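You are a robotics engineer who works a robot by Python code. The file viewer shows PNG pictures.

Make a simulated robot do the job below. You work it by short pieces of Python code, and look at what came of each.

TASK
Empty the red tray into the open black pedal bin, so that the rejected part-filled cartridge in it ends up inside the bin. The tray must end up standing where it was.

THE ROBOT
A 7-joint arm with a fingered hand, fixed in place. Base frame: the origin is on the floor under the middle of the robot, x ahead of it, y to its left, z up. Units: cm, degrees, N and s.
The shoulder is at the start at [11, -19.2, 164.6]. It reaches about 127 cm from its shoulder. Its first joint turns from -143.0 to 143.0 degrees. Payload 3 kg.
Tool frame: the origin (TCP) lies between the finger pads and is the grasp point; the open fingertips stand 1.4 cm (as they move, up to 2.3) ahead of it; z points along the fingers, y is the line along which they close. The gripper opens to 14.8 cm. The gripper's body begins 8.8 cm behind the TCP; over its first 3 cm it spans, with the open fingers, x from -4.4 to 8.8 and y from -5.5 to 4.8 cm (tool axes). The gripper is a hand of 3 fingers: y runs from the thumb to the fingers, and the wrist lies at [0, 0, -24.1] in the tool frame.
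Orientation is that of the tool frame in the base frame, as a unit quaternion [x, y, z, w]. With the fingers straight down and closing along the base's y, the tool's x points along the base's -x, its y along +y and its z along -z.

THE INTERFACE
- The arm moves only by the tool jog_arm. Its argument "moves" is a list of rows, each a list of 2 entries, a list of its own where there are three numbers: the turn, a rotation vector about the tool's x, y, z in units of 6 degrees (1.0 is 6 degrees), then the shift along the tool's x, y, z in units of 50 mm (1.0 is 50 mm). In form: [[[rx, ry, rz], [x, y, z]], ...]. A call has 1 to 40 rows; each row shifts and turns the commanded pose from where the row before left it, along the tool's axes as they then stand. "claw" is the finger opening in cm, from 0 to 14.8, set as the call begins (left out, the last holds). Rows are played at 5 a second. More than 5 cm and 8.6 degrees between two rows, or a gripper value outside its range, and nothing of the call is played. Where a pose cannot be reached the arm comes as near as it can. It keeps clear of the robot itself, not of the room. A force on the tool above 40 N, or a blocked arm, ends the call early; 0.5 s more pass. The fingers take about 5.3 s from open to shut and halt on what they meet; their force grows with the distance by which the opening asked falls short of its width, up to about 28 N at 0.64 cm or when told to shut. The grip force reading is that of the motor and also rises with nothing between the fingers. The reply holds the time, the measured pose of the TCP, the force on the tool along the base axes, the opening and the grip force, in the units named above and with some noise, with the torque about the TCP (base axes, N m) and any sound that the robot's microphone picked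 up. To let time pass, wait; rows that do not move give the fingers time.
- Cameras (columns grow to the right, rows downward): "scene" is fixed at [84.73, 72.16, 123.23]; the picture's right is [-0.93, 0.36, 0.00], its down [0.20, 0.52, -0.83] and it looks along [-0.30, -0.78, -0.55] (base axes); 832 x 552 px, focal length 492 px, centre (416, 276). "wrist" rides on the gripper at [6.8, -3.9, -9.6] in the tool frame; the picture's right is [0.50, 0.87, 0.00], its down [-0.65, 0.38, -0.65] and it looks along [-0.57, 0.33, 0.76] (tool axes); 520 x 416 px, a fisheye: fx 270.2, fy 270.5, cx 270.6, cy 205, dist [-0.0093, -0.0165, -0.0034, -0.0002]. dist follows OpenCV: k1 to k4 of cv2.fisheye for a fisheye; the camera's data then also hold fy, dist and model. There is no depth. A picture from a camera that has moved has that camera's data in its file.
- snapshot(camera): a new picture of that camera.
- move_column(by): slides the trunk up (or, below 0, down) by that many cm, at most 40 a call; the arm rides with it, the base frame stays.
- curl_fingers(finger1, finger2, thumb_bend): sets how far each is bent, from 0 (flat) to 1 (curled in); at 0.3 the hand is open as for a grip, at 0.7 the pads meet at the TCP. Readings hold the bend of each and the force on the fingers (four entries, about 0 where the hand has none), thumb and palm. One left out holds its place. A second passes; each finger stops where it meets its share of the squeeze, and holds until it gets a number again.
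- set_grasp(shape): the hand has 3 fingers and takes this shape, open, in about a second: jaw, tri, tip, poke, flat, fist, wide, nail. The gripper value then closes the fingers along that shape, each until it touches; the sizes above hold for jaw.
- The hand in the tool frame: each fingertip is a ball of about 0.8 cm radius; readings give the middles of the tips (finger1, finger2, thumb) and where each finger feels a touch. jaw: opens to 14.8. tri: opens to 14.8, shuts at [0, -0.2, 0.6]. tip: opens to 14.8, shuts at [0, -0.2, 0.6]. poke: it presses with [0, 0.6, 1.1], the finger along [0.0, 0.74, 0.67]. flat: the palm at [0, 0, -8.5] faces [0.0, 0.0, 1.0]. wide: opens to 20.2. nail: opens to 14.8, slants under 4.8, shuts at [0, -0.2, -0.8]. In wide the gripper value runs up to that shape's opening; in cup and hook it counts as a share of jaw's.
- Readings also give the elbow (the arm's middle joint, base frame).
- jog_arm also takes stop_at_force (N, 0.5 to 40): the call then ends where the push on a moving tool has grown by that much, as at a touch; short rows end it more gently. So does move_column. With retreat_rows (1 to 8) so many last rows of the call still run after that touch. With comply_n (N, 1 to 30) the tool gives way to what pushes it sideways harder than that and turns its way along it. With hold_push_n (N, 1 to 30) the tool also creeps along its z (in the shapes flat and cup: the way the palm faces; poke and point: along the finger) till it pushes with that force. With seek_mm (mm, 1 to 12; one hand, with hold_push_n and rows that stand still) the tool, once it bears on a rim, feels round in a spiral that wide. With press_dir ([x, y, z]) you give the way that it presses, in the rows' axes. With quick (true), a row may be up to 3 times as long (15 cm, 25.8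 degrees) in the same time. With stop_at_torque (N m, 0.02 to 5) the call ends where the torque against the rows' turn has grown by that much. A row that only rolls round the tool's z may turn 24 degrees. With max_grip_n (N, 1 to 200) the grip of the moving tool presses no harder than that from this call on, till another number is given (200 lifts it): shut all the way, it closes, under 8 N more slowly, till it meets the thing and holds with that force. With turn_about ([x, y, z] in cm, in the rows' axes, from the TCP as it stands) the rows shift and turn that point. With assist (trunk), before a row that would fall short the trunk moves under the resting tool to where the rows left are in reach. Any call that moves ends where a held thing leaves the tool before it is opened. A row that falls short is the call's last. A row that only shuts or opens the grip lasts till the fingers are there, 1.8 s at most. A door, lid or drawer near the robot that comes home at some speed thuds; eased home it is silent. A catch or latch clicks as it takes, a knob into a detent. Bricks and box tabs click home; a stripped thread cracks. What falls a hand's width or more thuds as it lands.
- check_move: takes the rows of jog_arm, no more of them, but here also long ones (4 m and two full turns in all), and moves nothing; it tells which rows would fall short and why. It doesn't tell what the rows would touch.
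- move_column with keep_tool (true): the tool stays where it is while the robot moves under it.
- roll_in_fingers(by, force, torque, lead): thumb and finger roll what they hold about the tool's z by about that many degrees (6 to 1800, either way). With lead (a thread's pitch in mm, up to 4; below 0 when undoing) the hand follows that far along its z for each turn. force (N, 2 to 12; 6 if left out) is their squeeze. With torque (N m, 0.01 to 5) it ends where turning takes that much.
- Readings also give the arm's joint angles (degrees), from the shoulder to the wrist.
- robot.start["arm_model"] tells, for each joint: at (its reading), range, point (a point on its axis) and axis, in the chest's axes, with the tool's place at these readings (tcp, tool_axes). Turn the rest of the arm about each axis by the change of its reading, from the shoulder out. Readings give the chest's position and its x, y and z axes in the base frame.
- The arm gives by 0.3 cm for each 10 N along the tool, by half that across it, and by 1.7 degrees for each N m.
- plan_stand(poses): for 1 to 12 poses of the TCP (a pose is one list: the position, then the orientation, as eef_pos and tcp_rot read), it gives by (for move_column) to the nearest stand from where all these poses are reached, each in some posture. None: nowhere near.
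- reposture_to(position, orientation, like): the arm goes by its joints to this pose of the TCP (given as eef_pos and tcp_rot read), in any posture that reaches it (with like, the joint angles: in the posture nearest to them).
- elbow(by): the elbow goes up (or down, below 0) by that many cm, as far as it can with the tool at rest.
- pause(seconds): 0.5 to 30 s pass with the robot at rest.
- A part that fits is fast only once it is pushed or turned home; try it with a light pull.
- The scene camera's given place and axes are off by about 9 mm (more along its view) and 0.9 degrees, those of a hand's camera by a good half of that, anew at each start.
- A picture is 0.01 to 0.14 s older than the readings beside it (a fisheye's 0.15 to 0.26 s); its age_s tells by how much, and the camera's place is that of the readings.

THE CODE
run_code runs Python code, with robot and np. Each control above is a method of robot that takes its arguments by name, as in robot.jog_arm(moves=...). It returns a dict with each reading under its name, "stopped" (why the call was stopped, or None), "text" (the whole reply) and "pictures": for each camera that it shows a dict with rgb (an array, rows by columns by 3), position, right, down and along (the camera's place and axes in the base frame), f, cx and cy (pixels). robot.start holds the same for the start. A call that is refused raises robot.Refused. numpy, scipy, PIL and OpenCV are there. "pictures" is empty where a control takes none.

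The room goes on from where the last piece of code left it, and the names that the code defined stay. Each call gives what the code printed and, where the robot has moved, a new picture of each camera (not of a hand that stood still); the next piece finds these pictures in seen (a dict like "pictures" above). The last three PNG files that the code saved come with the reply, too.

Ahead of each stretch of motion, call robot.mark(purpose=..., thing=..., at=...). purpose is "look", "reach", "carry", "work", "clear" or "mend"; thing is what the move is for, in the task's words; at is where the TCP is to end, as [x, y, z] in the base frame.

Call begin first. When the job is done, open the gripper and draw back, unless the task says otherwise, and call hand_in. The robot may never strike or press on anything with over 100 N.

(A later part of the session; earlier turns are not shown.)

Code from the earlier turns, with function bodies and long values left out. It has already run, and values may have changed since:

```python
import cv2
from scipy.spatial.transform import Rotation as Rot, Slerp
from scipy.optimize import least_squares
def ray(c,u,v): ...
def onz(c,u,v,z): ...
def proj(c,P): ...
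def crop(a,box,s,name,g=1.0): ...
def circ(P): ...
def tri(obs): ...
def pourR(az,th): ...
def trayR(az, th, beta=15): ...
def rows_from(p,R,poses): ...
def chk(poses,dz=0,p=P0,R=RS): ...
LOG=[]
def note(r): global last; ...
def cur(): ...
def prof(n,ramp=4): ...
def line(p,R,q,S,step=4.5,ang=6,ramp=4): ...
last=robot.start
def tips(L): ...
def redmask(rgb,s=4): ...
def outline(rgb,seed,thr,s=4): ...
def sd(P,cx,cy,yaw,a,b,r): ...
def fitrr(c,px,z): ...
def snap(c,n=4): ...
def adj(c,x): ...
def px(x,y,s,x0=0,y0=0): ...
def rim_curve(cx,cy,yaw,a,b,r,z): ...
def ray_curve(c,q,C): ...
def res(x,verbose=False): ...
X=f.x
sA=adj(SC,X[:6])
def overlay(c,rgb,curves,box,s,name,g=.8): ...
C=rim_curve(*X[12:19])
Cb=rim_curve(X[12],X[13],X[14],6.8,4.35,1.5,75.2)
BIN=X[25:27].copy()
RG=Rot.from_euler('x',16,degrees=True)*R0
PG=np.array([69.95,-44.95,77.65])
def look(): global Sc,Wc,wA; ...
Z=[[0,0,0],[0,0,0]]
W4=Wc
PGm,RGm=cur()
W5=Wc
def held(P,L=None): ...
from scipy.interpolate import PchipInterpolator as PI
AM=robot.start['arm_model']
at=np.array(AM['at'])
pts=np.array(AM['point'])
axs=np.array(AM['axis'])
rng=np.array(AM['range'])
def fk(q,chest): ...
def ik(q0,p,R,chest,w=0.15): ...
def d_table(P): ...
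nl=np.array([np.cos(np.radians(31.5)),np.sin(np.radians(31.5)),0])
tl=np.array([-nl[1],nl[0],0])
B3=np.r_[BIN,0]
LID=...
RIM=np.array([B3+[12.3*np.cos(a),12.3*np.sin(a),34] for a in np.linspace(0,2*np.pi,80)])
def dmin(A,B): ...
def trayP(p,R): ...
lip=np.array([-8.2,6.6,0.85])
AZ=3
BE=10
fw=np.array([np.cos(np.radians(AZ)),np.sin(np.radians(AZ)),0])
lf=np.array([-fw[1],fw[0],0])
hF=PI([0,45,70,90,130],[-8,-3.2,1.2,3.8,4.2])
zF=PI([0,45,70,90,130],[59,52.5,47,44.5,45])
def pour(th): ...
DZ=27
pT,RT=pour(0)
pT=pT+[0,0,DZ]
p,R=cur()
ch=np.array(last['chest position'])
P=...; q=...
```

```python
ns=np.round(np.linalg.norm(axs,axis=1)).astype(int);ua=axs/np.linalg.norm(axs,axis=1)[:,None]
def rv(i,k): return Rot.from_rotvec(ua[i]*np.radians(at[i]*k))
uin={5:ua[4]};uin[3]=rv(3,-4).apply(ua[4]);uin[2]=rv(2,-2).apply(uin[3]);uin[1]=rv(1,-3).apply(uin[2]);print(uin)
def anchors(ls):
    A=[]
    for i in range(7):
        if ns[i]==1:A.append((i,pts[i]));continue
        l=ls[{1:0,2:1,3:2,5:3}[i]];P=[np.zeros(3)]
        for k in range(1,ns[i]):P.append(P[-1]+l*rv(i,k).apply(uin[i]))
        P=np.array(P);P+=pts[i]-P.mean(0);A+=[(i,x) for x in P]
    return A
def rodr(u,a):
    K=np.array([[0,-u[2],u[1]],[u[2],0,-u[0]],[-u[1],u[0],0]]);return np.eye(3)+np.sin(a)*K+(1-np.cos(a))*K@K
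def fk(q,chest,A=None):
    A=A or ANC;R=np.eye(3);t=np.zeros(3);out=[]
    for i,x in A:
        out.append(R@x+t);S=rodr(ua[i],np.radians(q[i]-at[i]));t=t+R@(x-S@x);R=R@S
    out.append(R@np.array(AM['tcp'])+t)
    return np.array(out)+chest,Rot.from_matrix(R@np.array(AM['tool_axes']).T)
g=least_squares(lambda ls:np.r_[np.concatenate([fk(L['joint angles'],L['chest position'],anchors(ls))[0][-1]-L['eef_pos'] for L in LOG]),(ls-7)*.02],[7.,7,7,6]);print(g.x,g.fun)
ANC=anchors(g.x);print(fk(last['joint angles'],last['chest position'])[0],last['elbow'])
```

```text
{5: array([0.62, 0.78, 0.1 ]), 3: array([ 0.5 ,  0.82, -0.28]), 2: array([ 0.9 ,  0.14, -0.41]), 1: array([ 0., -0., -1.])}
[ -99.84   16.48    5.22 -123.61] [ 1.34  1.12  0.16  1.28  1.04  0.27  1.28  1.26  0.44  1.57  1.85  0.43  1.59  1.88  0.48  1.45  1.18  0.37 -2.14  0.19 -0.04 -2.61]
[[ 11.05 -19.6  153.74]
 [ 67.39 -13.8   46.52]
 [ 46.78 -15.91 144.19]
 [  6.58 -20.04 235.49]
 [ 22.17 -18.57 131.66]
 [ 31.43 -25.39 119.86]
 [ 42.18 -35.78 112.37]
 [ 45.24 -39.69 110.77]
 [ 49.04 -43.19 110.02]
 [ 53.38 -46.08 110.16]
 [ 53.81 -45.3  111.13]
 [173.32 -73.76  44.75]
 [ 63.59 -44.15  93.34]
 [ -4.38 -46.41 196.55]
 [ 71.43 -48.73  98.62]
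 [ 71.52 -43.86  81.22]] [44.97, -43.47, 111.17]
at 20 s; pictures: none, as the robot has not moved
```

```python
def anchors(ls):
    A=[]
    for i in range(7):
        if ns[i]==1:A.append((i,pts[i]));continue
        l=ls[{1:0,2:1,3:2,5:3}[i]];P=[np.zeros(3)]
        for k in range(1,ns[i]):P.append(P[-1]+l*rv(i,k).apply(uin[i]))
        P=np.array(P);P+=pts[i]-P[-1];A+=[(i,x) for x in P]
    return A
g=least_squares(lambda ls:np.r_[np.concatenate([fk(L['joint angles'],L['chest position'],anchors(ls))[0][-1]-L['eef_pos'] for L in LOG]),(ls-[8,8,7,6])*.5],[8.,8,7,6]);print(g.x,g.fun)
ANC=anchors(g.x);print(fk(last['joint angles'],last['chest position'])[0],last['elbow'])
def sim(poses,q,ch,labels=None,show=True,w=.15):
    for k,(a,b) in enumerate(poses):
        q=ik(q,a,b,ch,w);P,S=fk(q,ch)
        if show:
            A=np.concatenate([np.linspace(P[i],P[i+1],3) for i in range(len(P)-2)]);hand=a+b.apply([[0,0,-z] for z in range(10,20,2)]);A=np.r_[A,hand];cam=a+b.apply([[7.5,-4.2,-11]])
            print(labels[k] if labels else k,np.round(a,1),np.round(q),'e%.1f'%np.linalg.norm(P[-1]-a),'elb',np.round(P[8]),'arm-table %.1f arm-lid %.1f arm-rim %.1f tray-lid %.1f tray-rim %.1f cam-bin %.1f rad %.0f'%(d_table(A).min()-6,dmin(A,LID)-5.5,dmin(A,RIM)-5.5,dmin(trayP(a,b),LID)-.5,dmin(trayP(a,b),RIM),dmin(cam,np.r_[RIM,LID])-2,np.hypot(A[15:,0],A[15:,1]).min()))
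    return q
def mk(kind,AZ,z0=59,side=1.0):
    if kind=='end':
        lip=np.array([-8.2,6.6,0.85]);hF=PI([0,45,70,90,130],[-8,-3.2,1.2,3.8,4.2]);zF=PI([0,45,70,90,130],[z0,52.5+(z0-59)/2,47,44.5,45])
        fw=np.array([np.cos(np.radians(AZ)),np.sin(np.radians(AZ)),0]);TR=lambda th:trayR(AZ,th,10)
    else:
        lip=np.array([-0.2,10.4,0.55]);hF=PI([0,45,70,90,130],[-5.5,0,3,4,4]);zF=PI([0,45,70,90,130],[z0,50+(z0-59)/3,45,43.5,43.5])
        fw=Rot.from_euler('z',AZ,degrees=True).apply([0,-1,0]);TR=lambda th:Rot.from_euler('z',AZ,degrees=True)*Rot.from_euler('x',-th,degrees=True)
    def pour(th):
        T=TR(th);return B3+fw*hF(th)-nl*side+[0,0,float(zF(th))]-T.apply(lip),T*RGm
    return pour
p,R=cur();ch=np.array(last['chest position'])
for kind,az,DZ,z0 in (('end',3,21,65),('end',-60,25,61),('side',32,22,64),('side',55,22,64)):
    pour=mk(kind,az,z0);pT,RT=pour(0);pT=pT+[0,0,DZ];print('==',kind,az,DZ,pT)
    q=sim(line(p,R,pT,RT),np.array(last['joint angles']),ch,show=False)
    ths=list(range(0,125,15));sim([pour(t) for t in ths],q,ch-[0,0,DZ],ths)
    print(chk([(pT,RT)]+[(pour(t)[0]+[0,0,DZ],pour(t)[1]) for t in range(10,125,10)],0,p,R)['text'].split('\n')[0])
```

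```text
[7.17 7.38 6.88 6.41] [ 0.02 -0.02  0.21 -0.09 -0.12  0.31 -0.27 -0.05  0.13 -0.26  0.01  0.11 -0.24  0.04  0.16 -0.04 -0.06 -0.07 -0.42 -0.31 -0.06  0.2 ]
[[ 11.05 -19.6  153.74]
 [ 11.9  -19.51 143.95]
 [ 13.38 -19.36 136.94]
 [ 16.27 -19.06 130.38]
 [ 21.18 -18.32 123.5 ]
 [ 25.33 -21.38 118.22]
 [ 30.4  -30.11 113.56]
 [ 34.43 -35.28 111.44]
 [ 39.44 -39.89 110.46]
 [ 45.16 -43.7  110.64]
 [ 52.26 -46.94 112.2 ]
 [ 60.69 -50.17 111.83]
 [ 66.38 -51.7  109.31]
 [ 69.91 -51.59 103.96]
 [ 69.94 -49.97  98.18]
 [ 70.03 -45.1   80.78]] [44.97, -43.47, 111.17]
== end 3 21 [57.53 -5.75 85.15]
0 [57.5 -5.7 64.2] [-17.   5.  28.  29.  79. -36. -55.] e0.0 elb [ 35. -34.  85.] arm-table 6.4 arm-lid 16.5 arm-rim 34.5 tray-lid 7.2 tray-rim 27.8 cam-bin 27.6 rad 28
15 [58.6 -5.7 64.1] [-12.   2.  28.  33.  70. -32. -54.] e0.0 elb [ 30. -36.  84.] arm-table 7.5 arm-lid 17.3 arm-rim 34.3 tray-lid 6.5 tray-rim 26.3 cam-bin 27.7 rad 27
30 [59.6 -5.6 63.2] [-10.  -1.  28.  35.  55. -28. -55.] e0.0 elb [ 25. -37.  83.] arm-table 8.6 arm-lid 17.4 arm-rim 32.4 tray-lid 5.7 tray-rim 24.3 cam-bin 27.3 rad 26
45 [60.2 -5.6 61.4] [-15.  -5.  26.  34.  33. -22. -55.] e0.0 elb [ 19. -36.  80.] arm-table 8.5 arm-lid 17.4 arm-rim 29.2 tray-lid 5.3 tray-rim 21.8 cam-bin 26.7 rad 25
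60 [61.1 -5.6 57.6] [-25.  -7.  17.  31.   4. -15. -57.] e0.0 elb [ 13. -34.  75.] arm-table 10.0 arm-lid 17.0 arm-rim 23.4 tray-lid 4.8 tray-rim 17.4 cam-bin 21.1 rad 25
75 [61.5 -5.5 54.8] [-22.  -7.   6.  27. -16.  -5. -68.] e0.0 elb [  7. -26.  71.] arm-table 12.9 arm-lid 17.1 arm-rim 18.4 tray-lid 5.0 tray-rim 14.2 cam-bin 15.5 rad 23
90 [61.  -5.6 53.7] [-13.  -6.   0.  22. -18.   6. -83.] e0.0 elb [  6. -20.  70.] arm-table 13.4 arm-lid 17.8 arm-rim 14.8 tray-lid 6.3 tray-rim 12.9 cam-bin 11.8 rad 21
105 [58.8 -5.7 53.7] [ -8.  -4.  -1.  16. -15.  17. -93.] e0.0 elb [  9. -19.  69.] arm-table 13.8 arm-lid 19.3 arm-rim 11.4 tray-lid 6.8 tray-rim 13.0 cam-bin 9.5 rad 20
120 [56.6 -5.8 53.1] [  -6.    1.   -1.    7.  -14.   29. -103.] e0.0 elb [ 16. -18.  68.] arm-table 13.9 arm-lid 20.2 arm-rim 7.6 tray-lid 7.4 tray-rim 13.2 cam-bin 7.4 rad 23
every row is in reach
== end -60 25 [52.26 -4.34 85.15]
0 [52.3 -4.3 60.2] [-11.   1.  28.  37.  66. -35.  22.] e0.0 elb [ 28. -35.  80.] arm-table 6.5 arm-lid 19.3 arm-rim 30.4 tray-lid 9.3 tray-rim 23.9 cam-bin 28.0 rad 26
15 [52.8 -5.3 60.6] [-23.   1.  36.  37.  64. -35.  33.] e0.7 elb [ 33. -34.  85.] arm-table 7.7 arm-lid 19.4 arm-rim 30.7 tray-lid 9.6 tray-rim 22.9 cam-bin 27.8 rad 27
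30 [53.3 -6.1 60.3] [-34.  -0.  36.  37.  50. -39.  36.] e0.9 elb [ 33. -31.  84.] arm-table 7.4 arm-lid 19.0 arm-rim 29.6 tray-lid 9.8 tray-rim 21.5 cam-bin 27.4 rad 27
45 [53.6 -6.7 59.4] [-45.  -4.  36.  35.  32. -39.  33.] e2.7 elb [ 32. -30.  83.] arm-table 7.4 arm-lid 18.4 arm-rim 27.2 tray-lid 9.7 tray-rim 19.7 cam-bin 25.9 rad 27
60 [54.  -7.4 57. ] [-67.  -6.  36.  31.  22. -39.  37.] e4.6 elb [ 33. -27.  82.] arm-table 7.2 arm-lid 17.9 arm-rim 22.8 tray-lid 9.3 tray-rim 16.5 cam-bin 20.6 rad 30
75 [54.3 -7.8 54.8] [-141.  -13.   36.   17.   66.  -39.   65.] e5.3 elb [38. -7. 85.] arm-table 17.7 arm-lid 17.2 arm-rim 15.4 tray-lid 9.1 tray-rim 13.9 cam-bin 15.5 rad 35
90 [54.  -7.3 53.7] [-141.  -14.   36.   17.   65.  -39.   62.] e5.1 elb [39. -8. 85.] arm-table 17.4 arm-lid 17.3 arm-rim 14.8 tray-lid 9.0 tray-rim 12.5 cam-bin 11.8 rad 35
105 [52.9 -5.4 53.7] [-141.  -14.   36.   18.   62.  -39.   56.] e7.3 elb [39. -8. 85.] arm-table 17.3 arm-lid 16.6 arm-rim 11.3 tray-lid 8.9 tray-rim 12.6 cam-bin 9.6 rad 35
120 [51.8 -3.5 53.1] [-141.  -15.   36.   18.   58.  -39.   48.] e9.7 elb [39. -8. 85.] arm-table 17.2 arm-lid 15.7 arm-rim 7.3 tray-lid 8.8 tray-rim 12.8 cam-bin 7.4 rad 36
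would fall short: row 2, 3, 4, 5, 6, 7, 8, 9, 10, 11, 12, 13 (row 2: joint 3, 4 at its end (1 is at the shoulder); short by 0.9 cm and 10.0 degrees; the last pose is in reach with the trunk moved by -5.0 cm; with assist the robot looks for a place from which the rows are in reach)
== side 32 22 [58.81 -4.79 85.45]
0 [58.8 -4.8 63.4] [-21.   6.  27.  27.  78. -38. -76.] e0.0 elb [ 38. -31.  85.] arm-table 5.2 arm-lid 14.1 arm-rim 33.9 tray-lid 7.5 tray-rim 27.2 cam-bin 25.0 rad 28
15 [59.7 -6.2 62. ] [-28.   5.  30.  29.  68. -39. -70.] e0.0 elb [ 37. -30.  86.] arm-table 6.2 arm-lid 13.4 arm-rim 32.9 tray-lid 7.2 tray-rim 23.8 cam-bin 24.7 rad 27
30 [60.2 -7.  60.5] [-38.   3.  32.  29.  58. -39. -64.] e0.0 elb [ 37. -28.  86.] arm-table 7.3 arm-lid 12.2 arm-rim 31.4 tray-lid 7.0 tray-rim 20.4 cam-bin 23.9 rad 26
45 [60.3 -7.2 58.6] [-54.   1.  36.  28.  50. -39. -56.] e0.1 elb [ 38. -24.  87.] arm-table 9.2 arm-lid 11.0 arm-rim 29.1 tray-lid 6.7 tray-rim 17.1 cam-bin 22.7 rad 26
60 [60.3 -7.1 55.8] [-75.  -2.  36.  24.  39. -39. -50.] e0.8 elb [ 37. -20.  86.] arm-table 10.8 arm-lid 10.2 arm-rim 25.6 tray-lid 6.4 tray-rim 13.2 cam-bin 21.6 rad 26
75 [59.7 -6.2 54.3] [-107.   -4.   36.   16.   41.  -39.  -43.] e1.0 elb [ 36. -12.  85.] arm-table 16.4 arm-lid 9.9 arm-rim 21.9 tray-lid 6.2 tray-rim 11.3 cam-bin 21.2 rad 28
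90 [58.6 -4.5 53.9] [-141.   -6.   32.    8.   44.  -39.  -42.] e0.4 elb [32. -3. 83.] arm-table 22.7 arm-lid 9.8 arm-rim 18.2 tray-lid 6.2 tray-rim 10.5 cam-bin 21.0 rad 27
105 [57.2 -2.2 53.7] [-89.  10.  12.   4. -45. -36. -48.] e0.0 elb [23.  6. 76.] arm-table 31.3 arm-lid 9.6 arm-rim 14.4 tray-lid 6.2 tray-rim 10.5 cam-bin 20.9 rad 14
120 [55.8 -0.  52.8] [-60.  13.  -2.  -0. -76. -39. -37.] e2.6 elb [25.  9. 77.] arm-table 33.2 arm-lid 9.3 arm-rim 9.9 tray-lid 6.1 tray-rim 10.6 cam-bin 18.3 rad 19
would fall short: row 7, 8, 9, 10, 11, 12, 13 (row 7: joint 3, 6 at its end (1 is at the shoulder); short by 1.8 cm and 10.0 degrees; the last pose is in reach with the trunk moved by -10.0 cm; with assist the robot looks for a place from which the rows are in reach)
== side 55 22 [60.17 -3.39 85.45]
0 [60.2 -3.4 63.4] [ -33.    7.   31.   24.   80.  -39. -100.] e0.0 elb [ 41. -28.  87.] arm-table 7.0 arm-lid 11.7 arm-rim 33.9 tray-lid 6.8 tray-rim 27.2 cam-bin 21.5 rad 27
15 [61.5 -4.3 62. ] [-35.   5.  33.  27.  71. -37. -94.] e0.0 elb [ 39. -28.  87.] arm-table 7.7 arm-lid 11.2 arm-rim 33.0 tray-lid 6.0 tray-rim 23.8 cam-bin 21.4 rad 27
30 [62.3 -4.9 60.5] [-40.   3.  34.  29.  59. -36. -85.] e0.0 elb [ 38. -28.  87.] arm-table 8.0 arm-lid 10.5 arm-rim 31.4 tray-lid 5.5 tray-rim 20.5 cam-bin 21.0 rad 26
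45 [62.5 -5.  58.6] [-50.   0.  35.  29.  44. -36. -76.] e0.0 elb [ 36. -26.  86.] arm-table 8.2 arm-lid 10.0 arm-rim 29.2 tray-lid 5.2 tray-rim 17.2 cam-bin 20.4 rad 26
60 [62.4 -5.  55.8] [-66.  -3.  34.  27.  26. -36. -68.] e0.0 elb [ 35. -24.  84.] arm-table 8.6 arm-lid 9.9 arm-rim 25.7 tray-lid 4.9 tray-rim 13.3 cam-bin 20.0 rad 27
75 [61.5 -4.3 54.3] [-85.  -5.  31.  25.  11. -38. -59.] e0.0 elb [ 34. -20.  81.] arm-table 9.7 arm-lid 10.7 arm-rim 21.8 tray-lid 4.9 tray-rim 11.3 cam-bin 20.9 rad 28
90 [59.9 -3.2 53.9] [-131.  -11.   36.   18.   45.  -39.  -32.] e0.0 elb [ 37. -10.  86.] arm-table 17.3 arm-lid 11.7 arm-rim 18.1 tray-lid 5.1 tray-rim 10.6 cam-bin 22.3 rad 33
105 [57.7 -1.6 53.7] [-101.   -0.   15.   15.  -41.  -39.  -60.] e0.0 elb [ 23. -11.  71.] arm-table 22.1 arm-lid 12.8 arm-rim 14.4 tray-lid 5.4 tray-rim 10.6 cam-bin 22.0 rad 23
120 [55.6 -0.2 52.8] [-84.   8.   5.   3. -73. -36. -38.] e0.0 elb [18.  1. 72.] arm-table 30.4 arm-lid 13.4 arm-rim 10.0 tray-lid 5.6 tray-rim 10.7 cam-bin 18.3 rad 16
every row is in reach
at 20 s; pictures: scene, wrist
```

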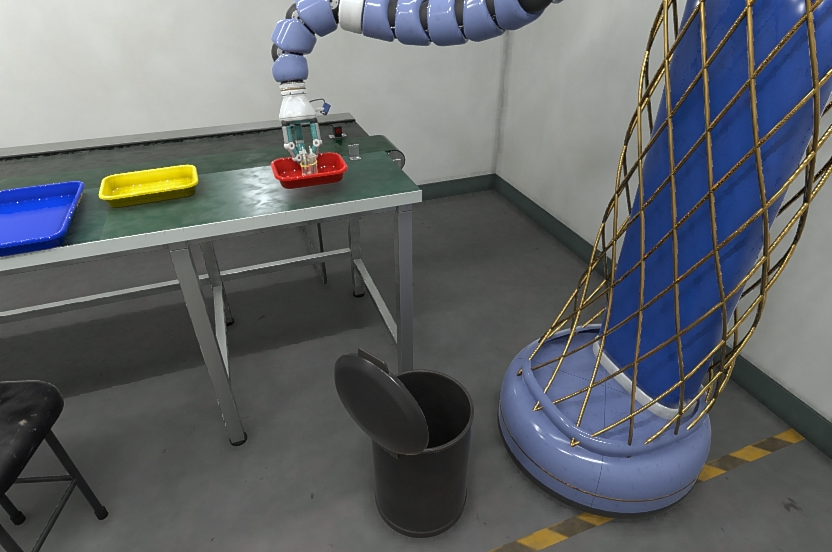

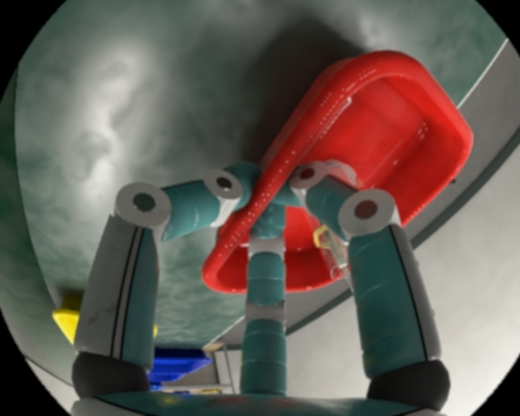

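```python
DZ=21;pour=mk('end',12,65,0.7);pT,RT=pour(0);pT=pT+[0,0,DZ]
p,R=cur();ch=np.array(last['chest position'])
path=line(p,R,pT,RT,step=3,ramp=5)
path=[(np.r_[a[:2],p[2]+(pT[2]-p[2])*(1-(1-(a[1]-p[1])/(pT[1]-p[1]))**2.5)],b) for a,b in path]
q=sim(path,np.array(last['joint angles']),ch,show=False);ths=list(range(0,125,15));sim([pour(t) for t in ths],q,ch-[0,0,DZ],ths)
rows=rows_from(p,R,path);c=robot.check_move(moves=rows)['text'];print(len(rows),c);assert 'every row' in c
robot.mark(purpose='carry',thing='red tray',at=[float(v) for v in pour(0)[0]])
note(robot.jog_arm(moves=rows))
look();W6=Wc
overlay(wA,Wc['rgb'],[(held(C),(0,255,255)),(RIM,(255,255,0))],(0,0,520,416),3,'a.png',.6)
sim([pour(t) for t in ths],np.array(last['joint angles']),np.array(last['chest position'])-[0,0,DZ],ths,w=0.02)
```

```text
0 [58.5 -5.3 64.2] [-18.   5.  26.  28.  77. -38. -66.] e0.0 elb [ 36. -32.  85.] arm-table 5.4 arm-lid 15.4 arm-rim 34.5 tray-lid 7.0 tray-rim 27.9 cam-bin 26.3 rad 28
15 [59.6 -5.1 64.1] [-12.   3.  26.  32.  70. -34. -67.] e0.0 elb [ 32. -34.  83.] arm-table 6.0 arm-lid 16.2 arm-rim 34.3 tray-lid 6.3 tray-rim 26.3 cam-bin 26.4 rad 27
30 [60.5 -4.9 63.2] [-10.  -0.  25.  34.  58. -28. -70.] e0.0 elb [ 26. -36.  81.] arm-table 7.2 arm-lid 16.4 arm-rim 32.5 tray-lid 5.4 tray-rim 24.4 cam-bin 26.0 rad 26
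45 [61.2 -4.7 61.4] [-11.  -4.  23.  33.  43. -22. -75.] e0.0 elb [ 19. -35.  79.] arm-table 6.3 arm-lid 16.3 arm-rim 29.2 tray-lid 5.0 tray-rim 21.8 cam-bin 25.2 rad 24
60 [62.  -4.6 57.6] [-18.  -6.  18.  30.  27. -13. -83.] e0.0 elb [ 14. -33.  75.] arm-table 7.0 arm-lid 15.8 arm-rim 23.5 tray-lid 4.6 tray-rim 17.4 cam-bin 21.1 rad 24
75 [62.5 -4.5 54.8] [-24.  -6.  12.  26.  18.  -3. -90.] e0.0 elb [ 11. -31.  72.] arm-table 9.6 arm-lid 16.0 arm-rim 18.4 tray-lid 4.9 tray-rim 14.1 cam-bin 15.4 rad 24
90 [61.9 -4.6 53.7] [-28.  -5.   9.  21.  13.   7. -94.] e0.0 elb [ 11. -29.  71.] arm-table 10.1 arm-lid 16.7 arm-rim 14.8 tray-lid 6.1 tray-rim 12.8 cam-bin 11.7 rad 24
105 [59.8 -5.  53.7] [-30.  -3.   7.  15.   9.  17. -97.] e0.0 elb [ 13. -26.  69.] arm-table 10.5 arm-lid 18.3 arm-rim 11.4 tray-lid 6.5 tray-rim 13.0 cam-bin 9.5 rad 23
120 [57.6 -5.5 53.1] [-28.   2.   5.   5.   3.  30. -98.] e0.0 elb [ 20. -20.  69.] arm-table 10.6 arm-lid 19.4 arm-rim 7.4 tray-lid 7.0 tray-rim 13.2 cam-bin 7.3 rad 23
19 every row is in reach
fingertips at the last pose, as now bent (base frame): [[57.9, -4.9, 84.8], [58.8, -4.7, 84.7], [58.9, -5.9, 84.5]]
time: 24.1
eef_pos: [58.58, -5.27, 85.23]
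tcp_rot: [-0.186, 0.973, 0.133, -0.022]
contact_force: [-0.2, -0.5, -0.3]
ft_torque: [-0.05, 0.02, 0.03]
width: 0.46
finger_force: 28.5
shape: jaw
bend: [0.71, 0.71, 0.68]
finger forces: [0.0, 0.1, 0.1, 0.1, 27.2, 0.0]
fingertips: [[0.47, 0.37, 0.5], [-0.39, 0.46, 0.45], [-0.02, -0.86, 0.39]]
touch: [-, -, [-0.03, -0.46, 0.54]]
joint angles: [-20.3, 4.7, 30.5, 27.8, 82.8, -35.8, -65.7]
elbow: [42.67, -30.83, 110.13]
joints allow a turn about the tool's z of: [240.0, -100.0]
trunk travel left (down, up): [-65.4, 23.6]
chest position: [0.2, -0.29, 144.98]
chest axes: [[1.0, 0.0, -0.0013], [0.0, 1.0, 0.0014], [0.0013, -0.0014, 1.0]]
0 [58.5 -5.3 64.2] [-22.   5.  30.  27.  83. -36. -65.] e0.0 elb [ 36. -33.  87.] arm-table 7.2 arm-lid 15.4 arm-rim 34.5 tray-lid 7.0 tray-rim 27.9 cam-bin 26.3 rad 27
15 [59.6 -5.1 64.1] [-16.   3.  30.  31.  76. -32. -65.] e0.0 elb [ 32. -36.  86.] arm-table 7.6 arm-lid 16.2 arm-rim 34.3 tray-lid 6.3 tray-rim 26.3 cam-bin 26.4 rad 27
30 [60.5 -4.9 63.2] [-12.   0.  30.  33.  63. -26. -66.] e0.0 elb [ 27. -37.  84.] arm-table 7.8 arm-lid 16.4 arm-rim 32.5 tray-lid 5.4 tray-rim 24.4 cam-bin 26.0 rad 26
45 [61.2 -4.7 61.4] [-13.  -4.  28.  33.  45. -20. -69.] e0.0 elb [ 20. -37.  81.] arm-table 6.1 arm-lid 16.3 arm-rim 29.2 tray-lid 5.0 tray-rim 21.8 cam-bin 25.2 rad 25
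60 [62.  -4.6 57.6] [-21.  -6.  20.  30.  25. -12. -75.] e0.0 elb [ 15. -35.  76.] arm-table 6.6 arm-lid 15.8 arm-rim 23.5 tray-lid 4.6 tray-rim 17.4 cam-bin 21.1 rad 25
75 [62.5 -4.5 54.8] [-25.  -6.  13.  26.  14.  -3. -85.] e0.0 elb [ 11. -31.  72.] arm-table 9.6 arm-lid 16.0 arm-rim 18.4 tray-lid 4.9 tray-rim 14.1 cam-bin 15.4 rad 24
90 [61.9 -4.6 53.7] [-27.  -5.   9.  21.  10.   7. -91.] e0.0 elb [ 11. -28.  71.] arm-table 10.1 arm-lid 16.7 arm-rim 14.8 tray-lid 6.1 tray-rim 12.8 cam-bin 11.7 rad 24
105 [59.8 -5.  53.7] [-28.  -3.   7.  15.   7.  17. -95.] e0.0 elb [ 12. -26.  69.] arm-table 10.5 arm-lid 18.3 arm-rim 11.4 tray-lid 6.5 tray-rim 13.0 cam-bin 9.5 rad 23
120 [57.6 -5.5 53.1] [-27.   1.   5.   5.   1.  30. -98.] e0.0 elb [ 19. -20.  69.] arm-table 10.6 arm-lid 19.4 arm-rim 7.4 tray-lid 7.0 tray-rim 13.2 cam-bin 7.3 rad 23
at 24 s; pictures: scene, wrist, a.png
```

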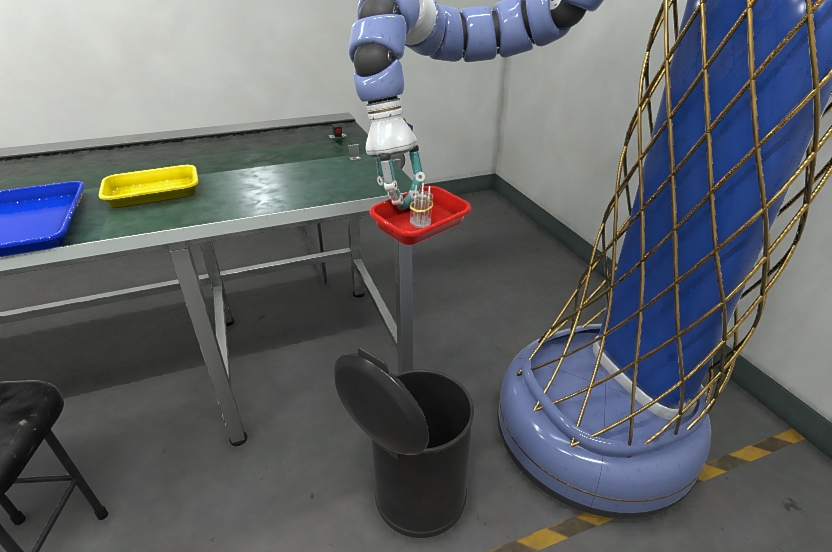

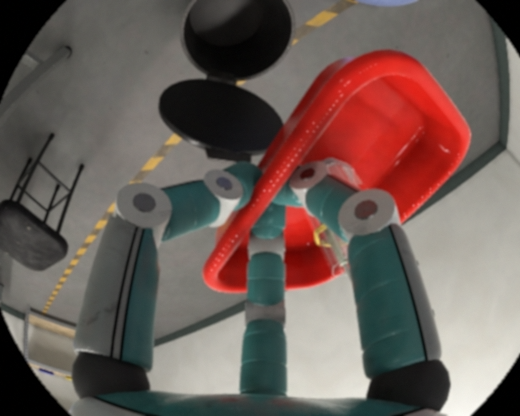

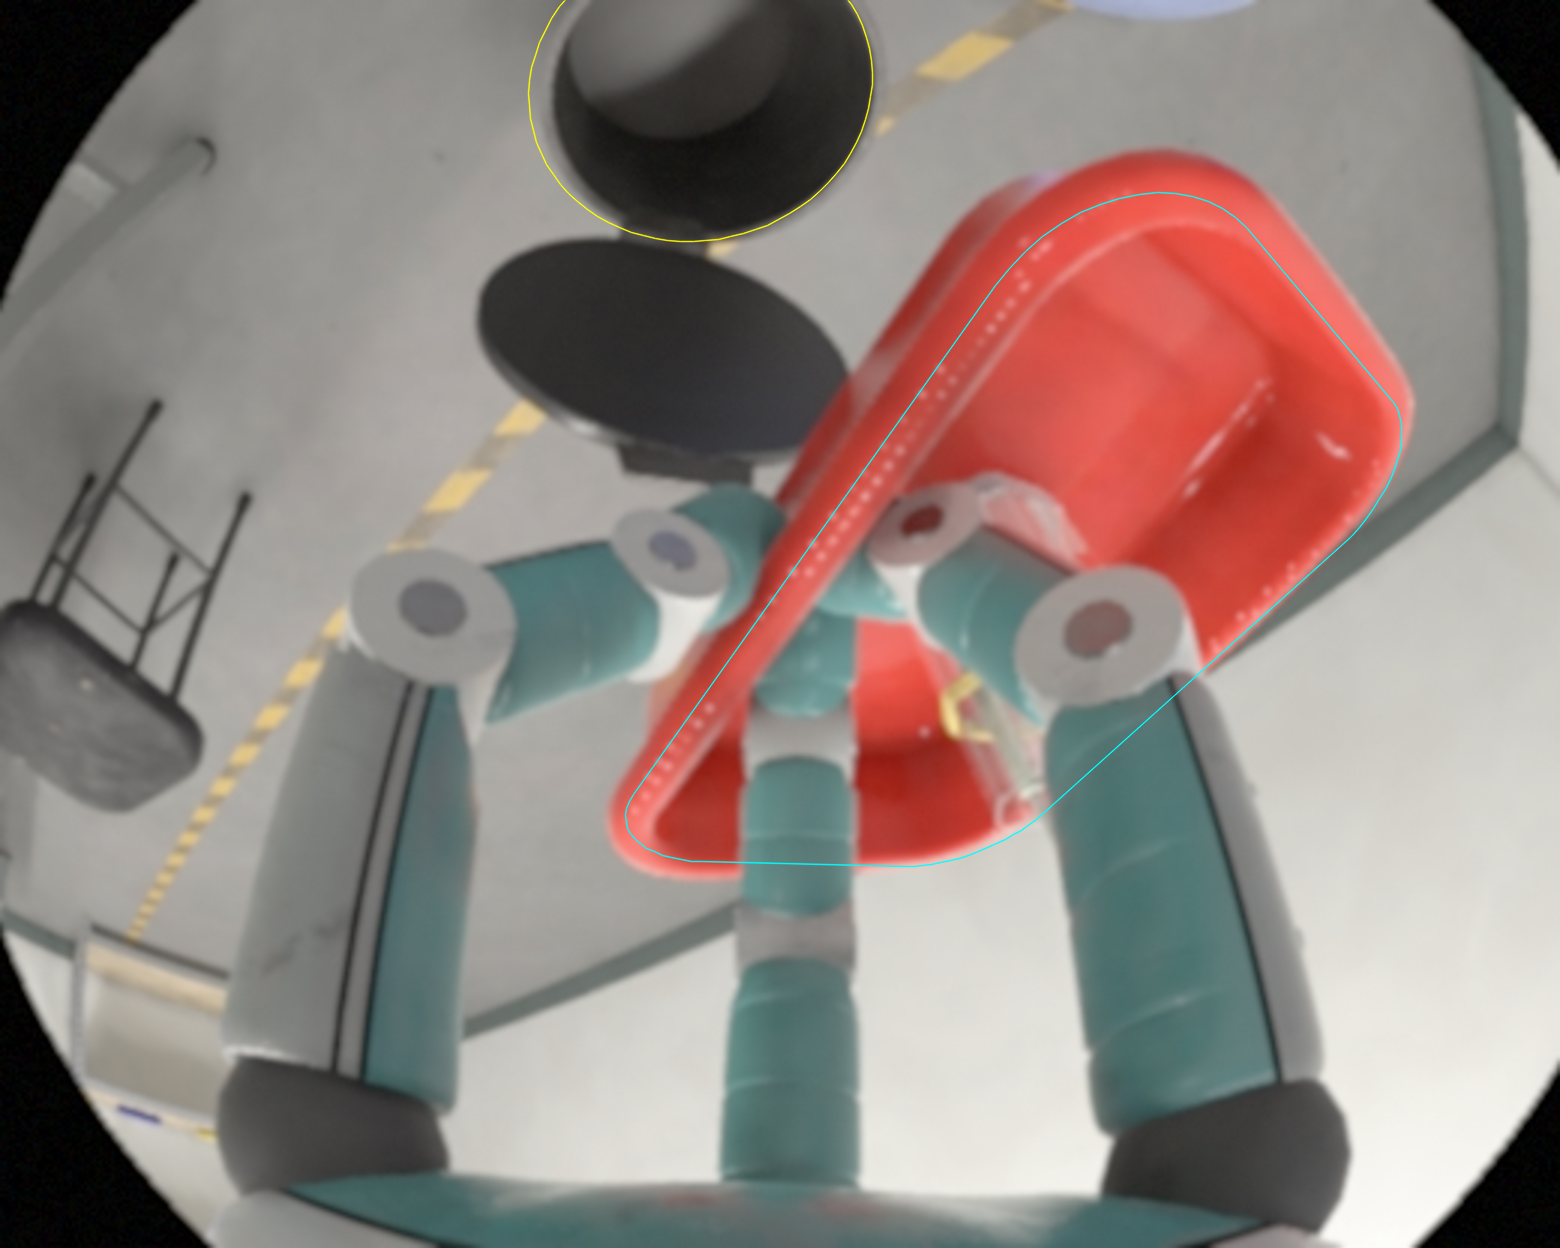

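```python
inner=[px(x,y,3) for x,y in [(582,5),(560,50),(554,100),(570,165),(612,212),(740,230),(800,198),(850,145),(871,85),(866,35),(848,3)]]
cc=circ(np.array([onz(wA,*q,34) for q in inner]));print('mouth',cc)
print('tab',tri([(sA,*px(312,100,8,320,335)),(wA,*px(625,472,3))]),tri([(sA,*px(518,215,8,320,335)),(wA,*px(752,484,3))]))
P,_=fk(last['joint angles'],np.array(last['chest position'])-[0,0,DZ]);cl=d_table(P).min()-6;print('clear',cl);assert cl>4
note(robot.move_column(by=-DZ))
look();W7=Wc
B3[:2]=(cc[0]*2+BIN)/3
RIM=np.array([B3+[12.3*np.cos(a),12.3*np.sin(a),34] for a in np.linspace(0,2*np.pi,80)])
overlay(wA,Wc['rgb'],[(held(C),(0,255,255)),(RIM,(255,255,0))],(0,0,520,416),3,'a.png',.6)
p,R=cur()
print(chk([pour(t) for t in range(5,125,5)],0,p,R)['text'])
```

```text
mouth (array([56.39,  0.26]), np.float64(11.514291634747215), np.float64(0.20246475479738618))
tab (array([71.  ,  4.76, 61.5 ]), [array([1. , 0.2]), array([-1.2,  0.6])]) (array([67.48, 10.19, 61.45]), [array([2. , 0.2]), array([-2.1,  1. ])])
clear 7.189393321009925
time: 27.3
eef_pos: [58.55, -5.25, 64.36]
tcp_rot: [-0.187, 0.973, 0.133, -0.022]
contact_force: [-0.1, -0.1, -0.2]
ft_torque: [-0.03, -0.01, -0.02]
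width: 0.46
finger_force: 28.5
shape: jaw
bend: [0.71, 0.71, 0.68]
finger forces: [0.1, 0.0, 0.0, 0.1, 27.2, 0.0]
fingertips: [[0.47, 0.37, 0.5], [-0.39, 0.46, 0.45], [-0.02, -0.86, 0.39]]
touch: [-, -, [-0.01, -0.51, 0.48]]
joint angles: [-20.6, 4.7, 30.7, 27.8, 83.0, -35.7, -65.8]
elbow: [42.91, -30.69, 89.18]
trunk travel left (down, up): [-44.4, 44.6]
chest position: [0.24, -0.22, 124.27]
chest axes: [[1.0, 0.0, -0.0013], [0.0, 1.0, 0.0014], [0.0013, -0.0014, 1.0]]
every row is in reach
fingertips at the last pose, as now bent (base frame): [[57.8, -4.6, 52.6], [57.3, -4.5, 53.4], [57.9, -5.8, 53.4]]
at 27 s; pictures: scene, wrist, a.png
```

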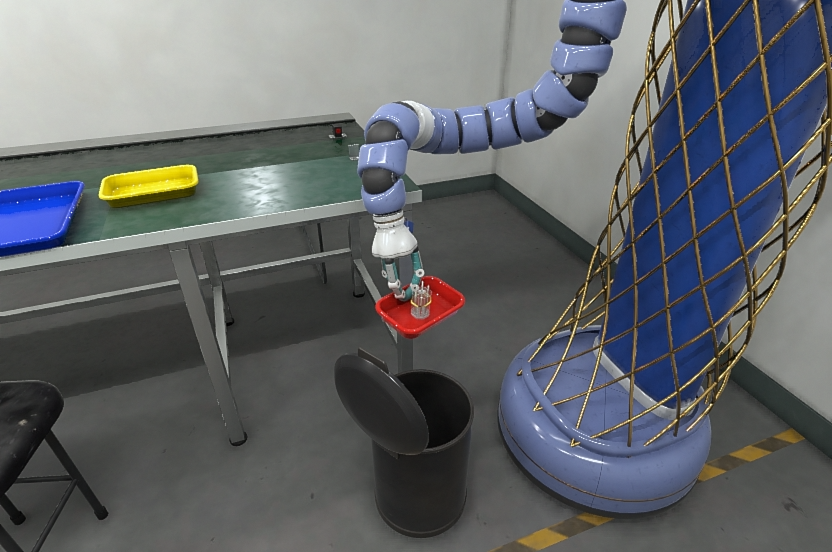

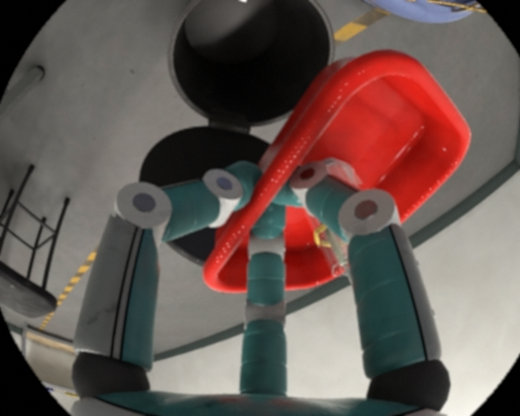

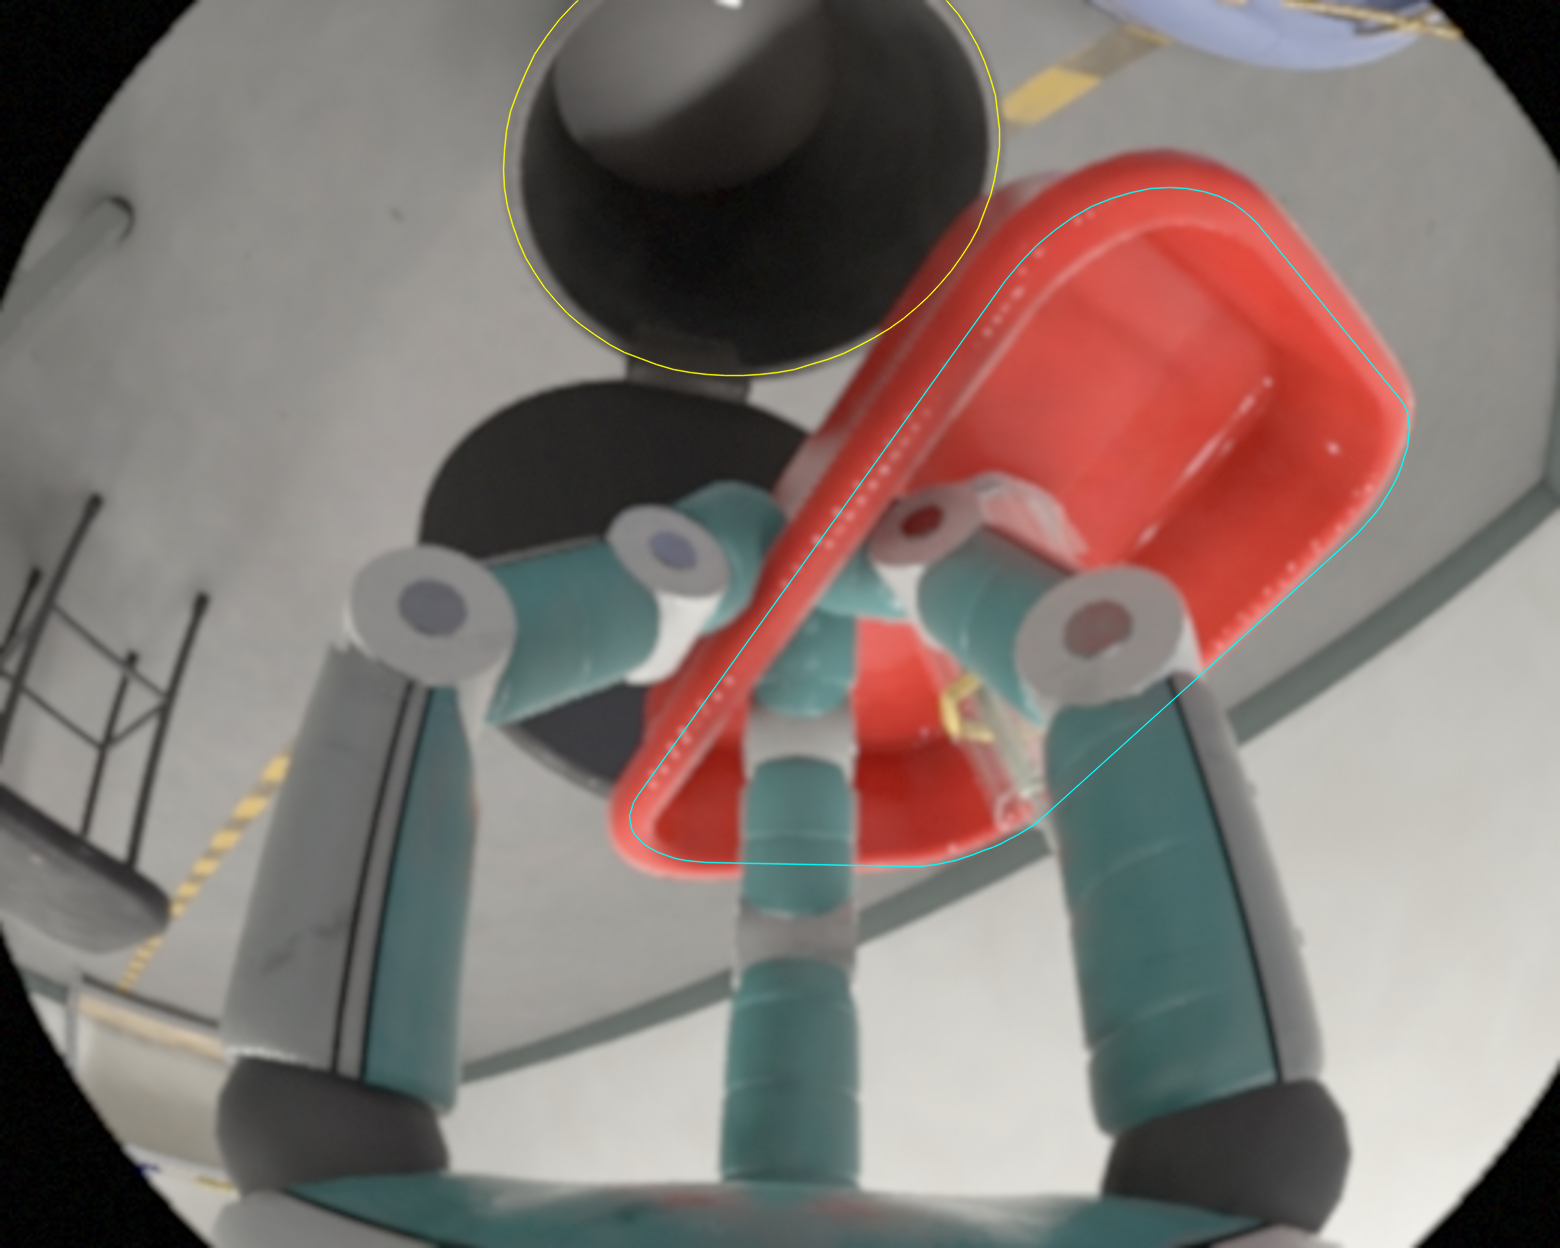

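```python
def status():
    P,_=fk(last['joint angles'],np.array(last['chest position']));A=np.concatenate([np.linspace(P[i],P[i+1],3) for i in range(len(P)-2)])
    print('arm-table %.1f'%(d_table(A).min()-6),'tray-lid %.1f'%(dmin(trayP(*cur()),LID)-.5),'lip',held(PGm+[-8.2,6.6,.85])-B3)
robot.mark(purpose='work',thing='red tray, emptied into the black pedal bin',at=[float(v) for v in pour(110)[0]])
p,R=cur()
note(robot.jog_arm(moves=rows_from(p,R,[pour(t) for t in 50*prof(14,2.5)])));status()
look();W8=Wc
overlay(wA,Wc['rgb'],[(held(C),(0,255,255)),(RIM,(255,255,0))],(0,0,520,416),2,'a.png',.7)
overlay(sA,Sc['rgb'],[(held(C),(0,255,255))],(320,240,520,460),5,'b.png',.7)
ths=list(range(50,125,10));sim([pour(t) for t in ths],np.array(last['joint angles']),np.array(last['chest position']),ths,w=0.02)
```

```text
time: 30.9
eef_pos: [61.08, -4.28, 60.36]
tcp_rot: [-0.227, 0.88, 0.133, 0.396]
contact_force: [-0.4, 1.1, -0.6]
ft_torque: [-0.03, -0.05, -0.01]
width: 0.46
finger_force: 28.1
shape: jaw
bend: [0.71, 0.71, 0.68]
finger forces: [0.1, 0.0, 0.0, 0.0, 27.2, 0.0]
fingertips: [[0.59, 0.3, 0.5], [-0.39, 0.46, 0.45], [-0.02, -0.86, 0.39]]
touch: [-, -, [0.02, -0.54, 0.51]]
joint angles: [-14.7, -5.7, 28.6, 32.2, 39.8, -16.0, -67.5]
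elbow: [24.22, -34.36, 79.68]
joints allow a turn about the tool's z of: [340.0, -120.0]
trunk travel left (down, up): [-44.4, 44.6]
chest position: [0.14, -0.18, 124.13]
chest axes: [[1.0, 0.0, -0.0007], [0.0, 1.0, 0.0015], [0.0007, -0.0015, 1.0]]
arm-table 5.0 tray-lid 5.0 lip [-2.98 -0.74 53.88]
50 [61.1 -4.4 60.4] [-17.  -5.  28.  32.  38. -17. -65.] e0.0 elb [ 19. -37.  81.] arm-table 6.0 arm-lid 16.2 arm-rim 27.6 tray-lid 5.0 tray-rim 20.6 cam-bin 24.8 rad 25
60 [61.7 -4.2 57.6] [-23.  -6.  21.  30.  22. -12. -69.] e0.0 elb [ 15. -35.  77.] arm-table 6.8 arm-lid 15.9 arm-rim 23.5 tray-lid 4.7 tray-rim 17.4 cam-bin 21.1 rad 25
70 [62.1 -4.2 55.4] [-25.  -7.  15.  27.  11.  -6. -76.] e0.0 elb [ 12. -32.  74.] arm-table 8.7 arm-lid 16.0 arm-rim 19.8 tray-lid 4.8 tray-rim 14.9 cam-bin 17.0 rad 24
80 [62.2 -4.1 54.2] [-26.  -6.  11.  24.   6.   0. -82.] e0.0 elb [ 11. -30.  72.] arm-table 10.2 arm-lid 16.2 arm-rim 17.0 tray-lid 5.2 tray-rim 13.3 cam-bin 13.9 rad 24
90 [61.6 -4.3 53.7] [-25.  -5.   8.  21.   3.   7. -87.] e0.0 elb [ 10. -27.  70.] arm-table 10.6 arm-lid 16.8 arm-rim 14.8 tray-lid 6.2 tray-rim 12.8 cam-bin 11.7 rad 23
100 [60.2 -4.6 53.7] [-25.  -4.   6.  17.   2.  13. -92.] e0.0 elb [ 11. -26.  70.] arm-table 10.9 arm-lid 17.9 arm-rim 12.6 tray-lid 6.5 tray-rim 13.0 cam-bin 10.2 rad 23
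110 [58.7 -4.9 53.5] [-25.  -2.   5.  13.   1.  21. -95.] e0.0 elb [ 13. -23.  69.] arm-table 11.0 arm-lid 18.9 arm-rim 10.1 tray-lid 6.8 tray-rim 13.1 cam-bin 8.7 rad 23
120 [57.3 -5.2 53.1] [-23.   2.   4.   5.  -2.  30. -98.] e0.0 elb [ 19. -20.  69.] arm-table 11.0 arm-lid 19.5 arm-rim 7.4 tray-lid 7.2 tray-rim 13.2 cam-bin 7.3 rad 23
at 31 s; pictures: scene, wrist, a.png, b.png
```

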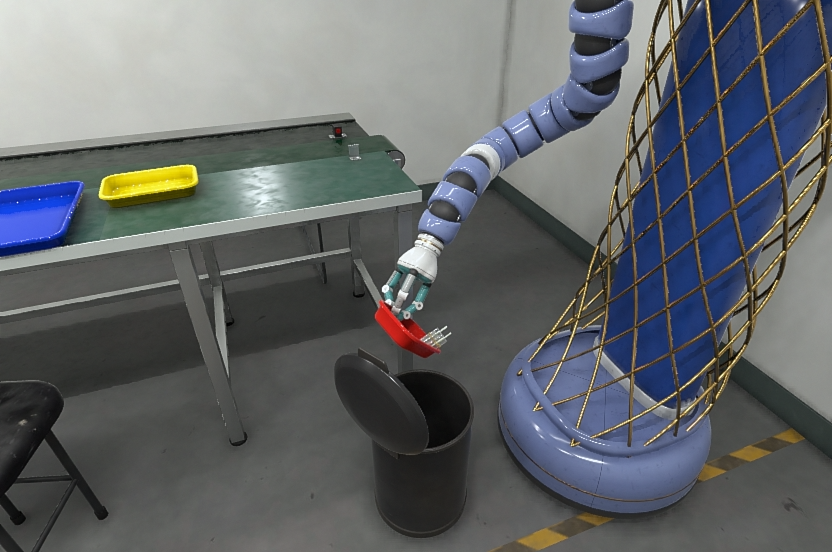

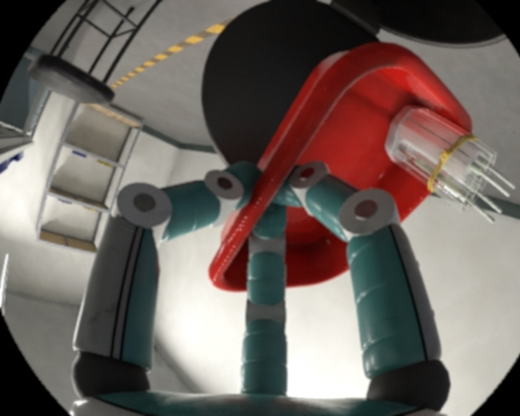

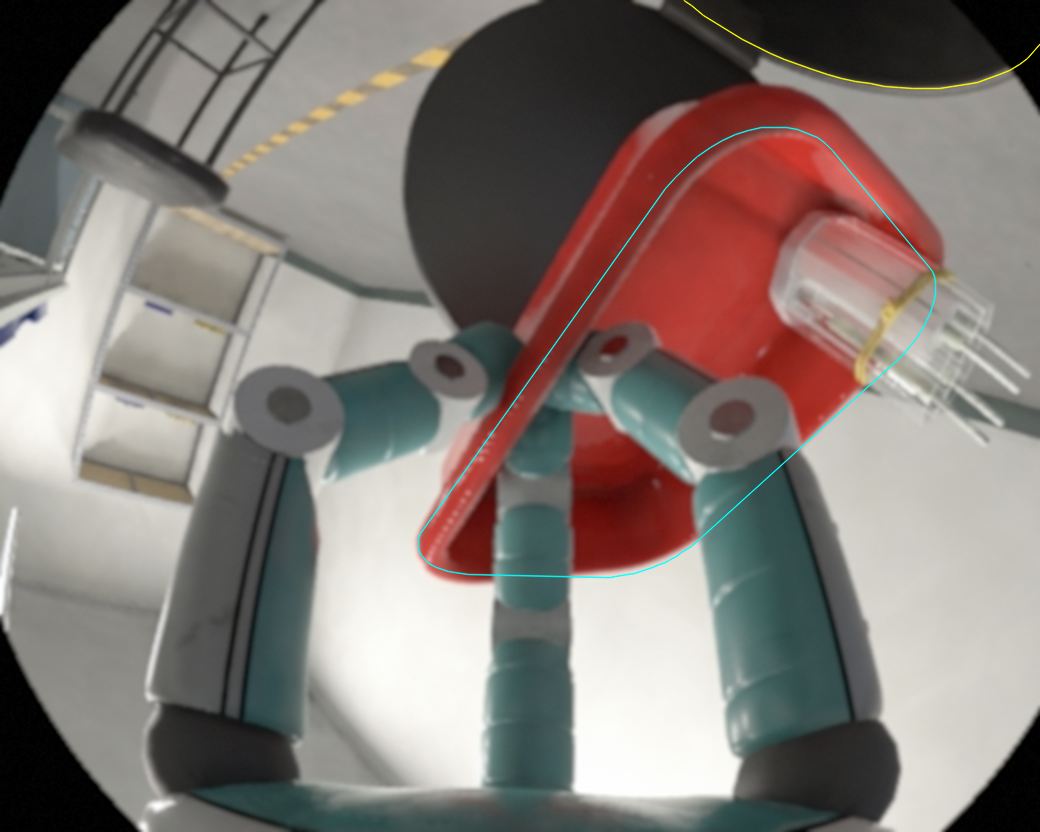

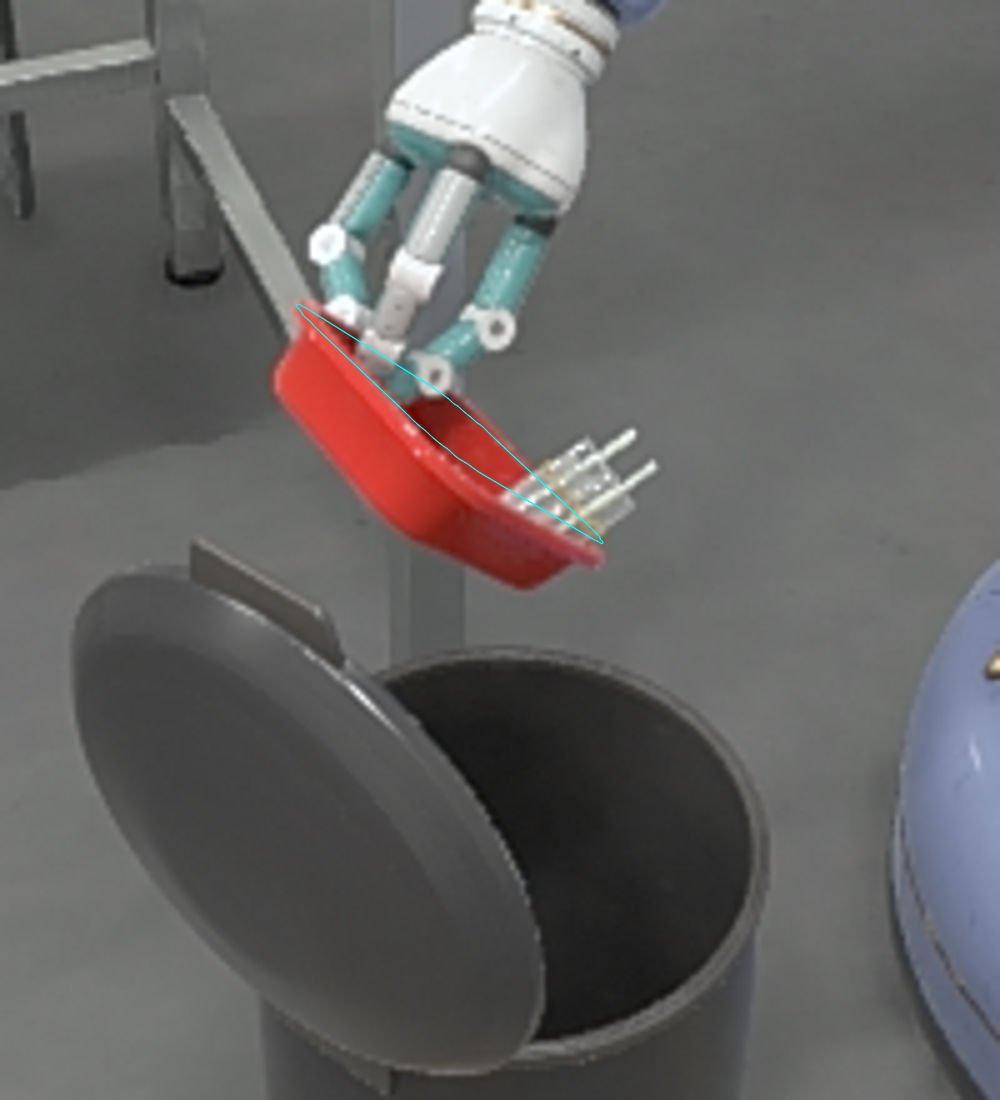

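```python
PIN=PGm+RGm.apply([0,-0.3,0.47])
def edge_pts(W,thr=None):
    a=redmask(W['rgb'],3);ratio=(a[...,0]-a[...,1])/(a[...,0]+20)
    m=((ratio>.42)&(a[...,0]>60)).astype(np.uint8)
    cs,_=cv2.findContours(m,cv2.RETR_EXTERNAL,cv2.CHAIN_APPROX_NONE)
    P=np.concatenate([c[:,0,:] for c in cs if cv2.contourArea(c)>2000]);h=cv2.convexHull(P)
    P=np.array([q for q in P[::20] if abs(cv2.pointPolygonTest(h,(float(q[0]),float(q[1])),True))<3])
    Q=(P+.5)/3-.5
    return np.array([q for q in Q if not(q[0]<360 and q[1]<255)])
def inhand(P,x,W):
    M=np.c_[W['right'],W['down'],W['along']];M4=np.c_[W4['right'],W4['down'],W4['along']]
    Q=PIN+x[3:6]+Rot.from_rotvec(np.radians(x[:3])).apply(P-PIN)
    return W['position']+(Q-W4['position'])@M4@M.T
def fit_inhand(W,t0=np.zeros(3),st=.1,filt=None):
    c=adj(W,X[6:12]);Q=edge_pts(W)
    if filt:Q=np.array([q for q in Q if filt(q)])
    def f(x):
        K=inhand(C,x,W);return np.r_[[(ray_curve(c,q,K)-.44)/.08 for q in Q],(x[3:]-t0)/st]
    g=least_squares(f,np.r_[0,0,0,t0],loss='soft_l1');return g.x,np.median(abs(g.fun)),len(Q)
x4=fit_inhand(W4)[0];print(x4)
for W in (W5,W6,W7): print(fit_inhand(W,x4[3:]))
x8=fit_inhand(W8,x4[3:],filt=lambda q:not(q[0]>420 and q[1]>130));print(x8);x8=x8[0]
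overlay(wA,Wc['rgb'],[(inhand(C,x8,W8),(0,255,255))],(0,0,520,416),2,'a.png',.7)
overlay(sA,Sc['rgb'],[(inhand(C,x8,W8),(0,255,255))],(360,280,470,380),8,'b.png',.7)
cg=tri([(wA,*px(900,320,2)),(sA,*px(570,500,5,320,240))]);print('band centre',cg[0]-B3,cg[1],'lip',inhand(PGm+[-8.2,6.6,.85],x8,W8)-B3)
```

```text
[-0.52  0.11  0.07 -0.   -0.04  0.22]
(array([-2.18,  0.07,  0.15, -0.01, -0.02,  0.23]), np.float64(0.10077956443820327), 53)
(array([-3.83,  0.34,  0.5 , -0.01, -0.03,  0.24]), np.float64(0.22004736880331457), 54)
(array([-3.62, -0.15,  0.24, -0.03, -0.01,  0.21]), np.float64(0.08387635131427082), 53)
(array([-4.34, -0.39,  3.77, -0.01,  0.03,  0.17]), np.float64(0.17258569633044757), 42)
band centre [-2.29  0.83 55.07] [array([0.2, 0.1]), array([-0.,  0.])] lip [-2.69 -1.24 53.25]
at 31 s; pictures: a.png, b.png
```

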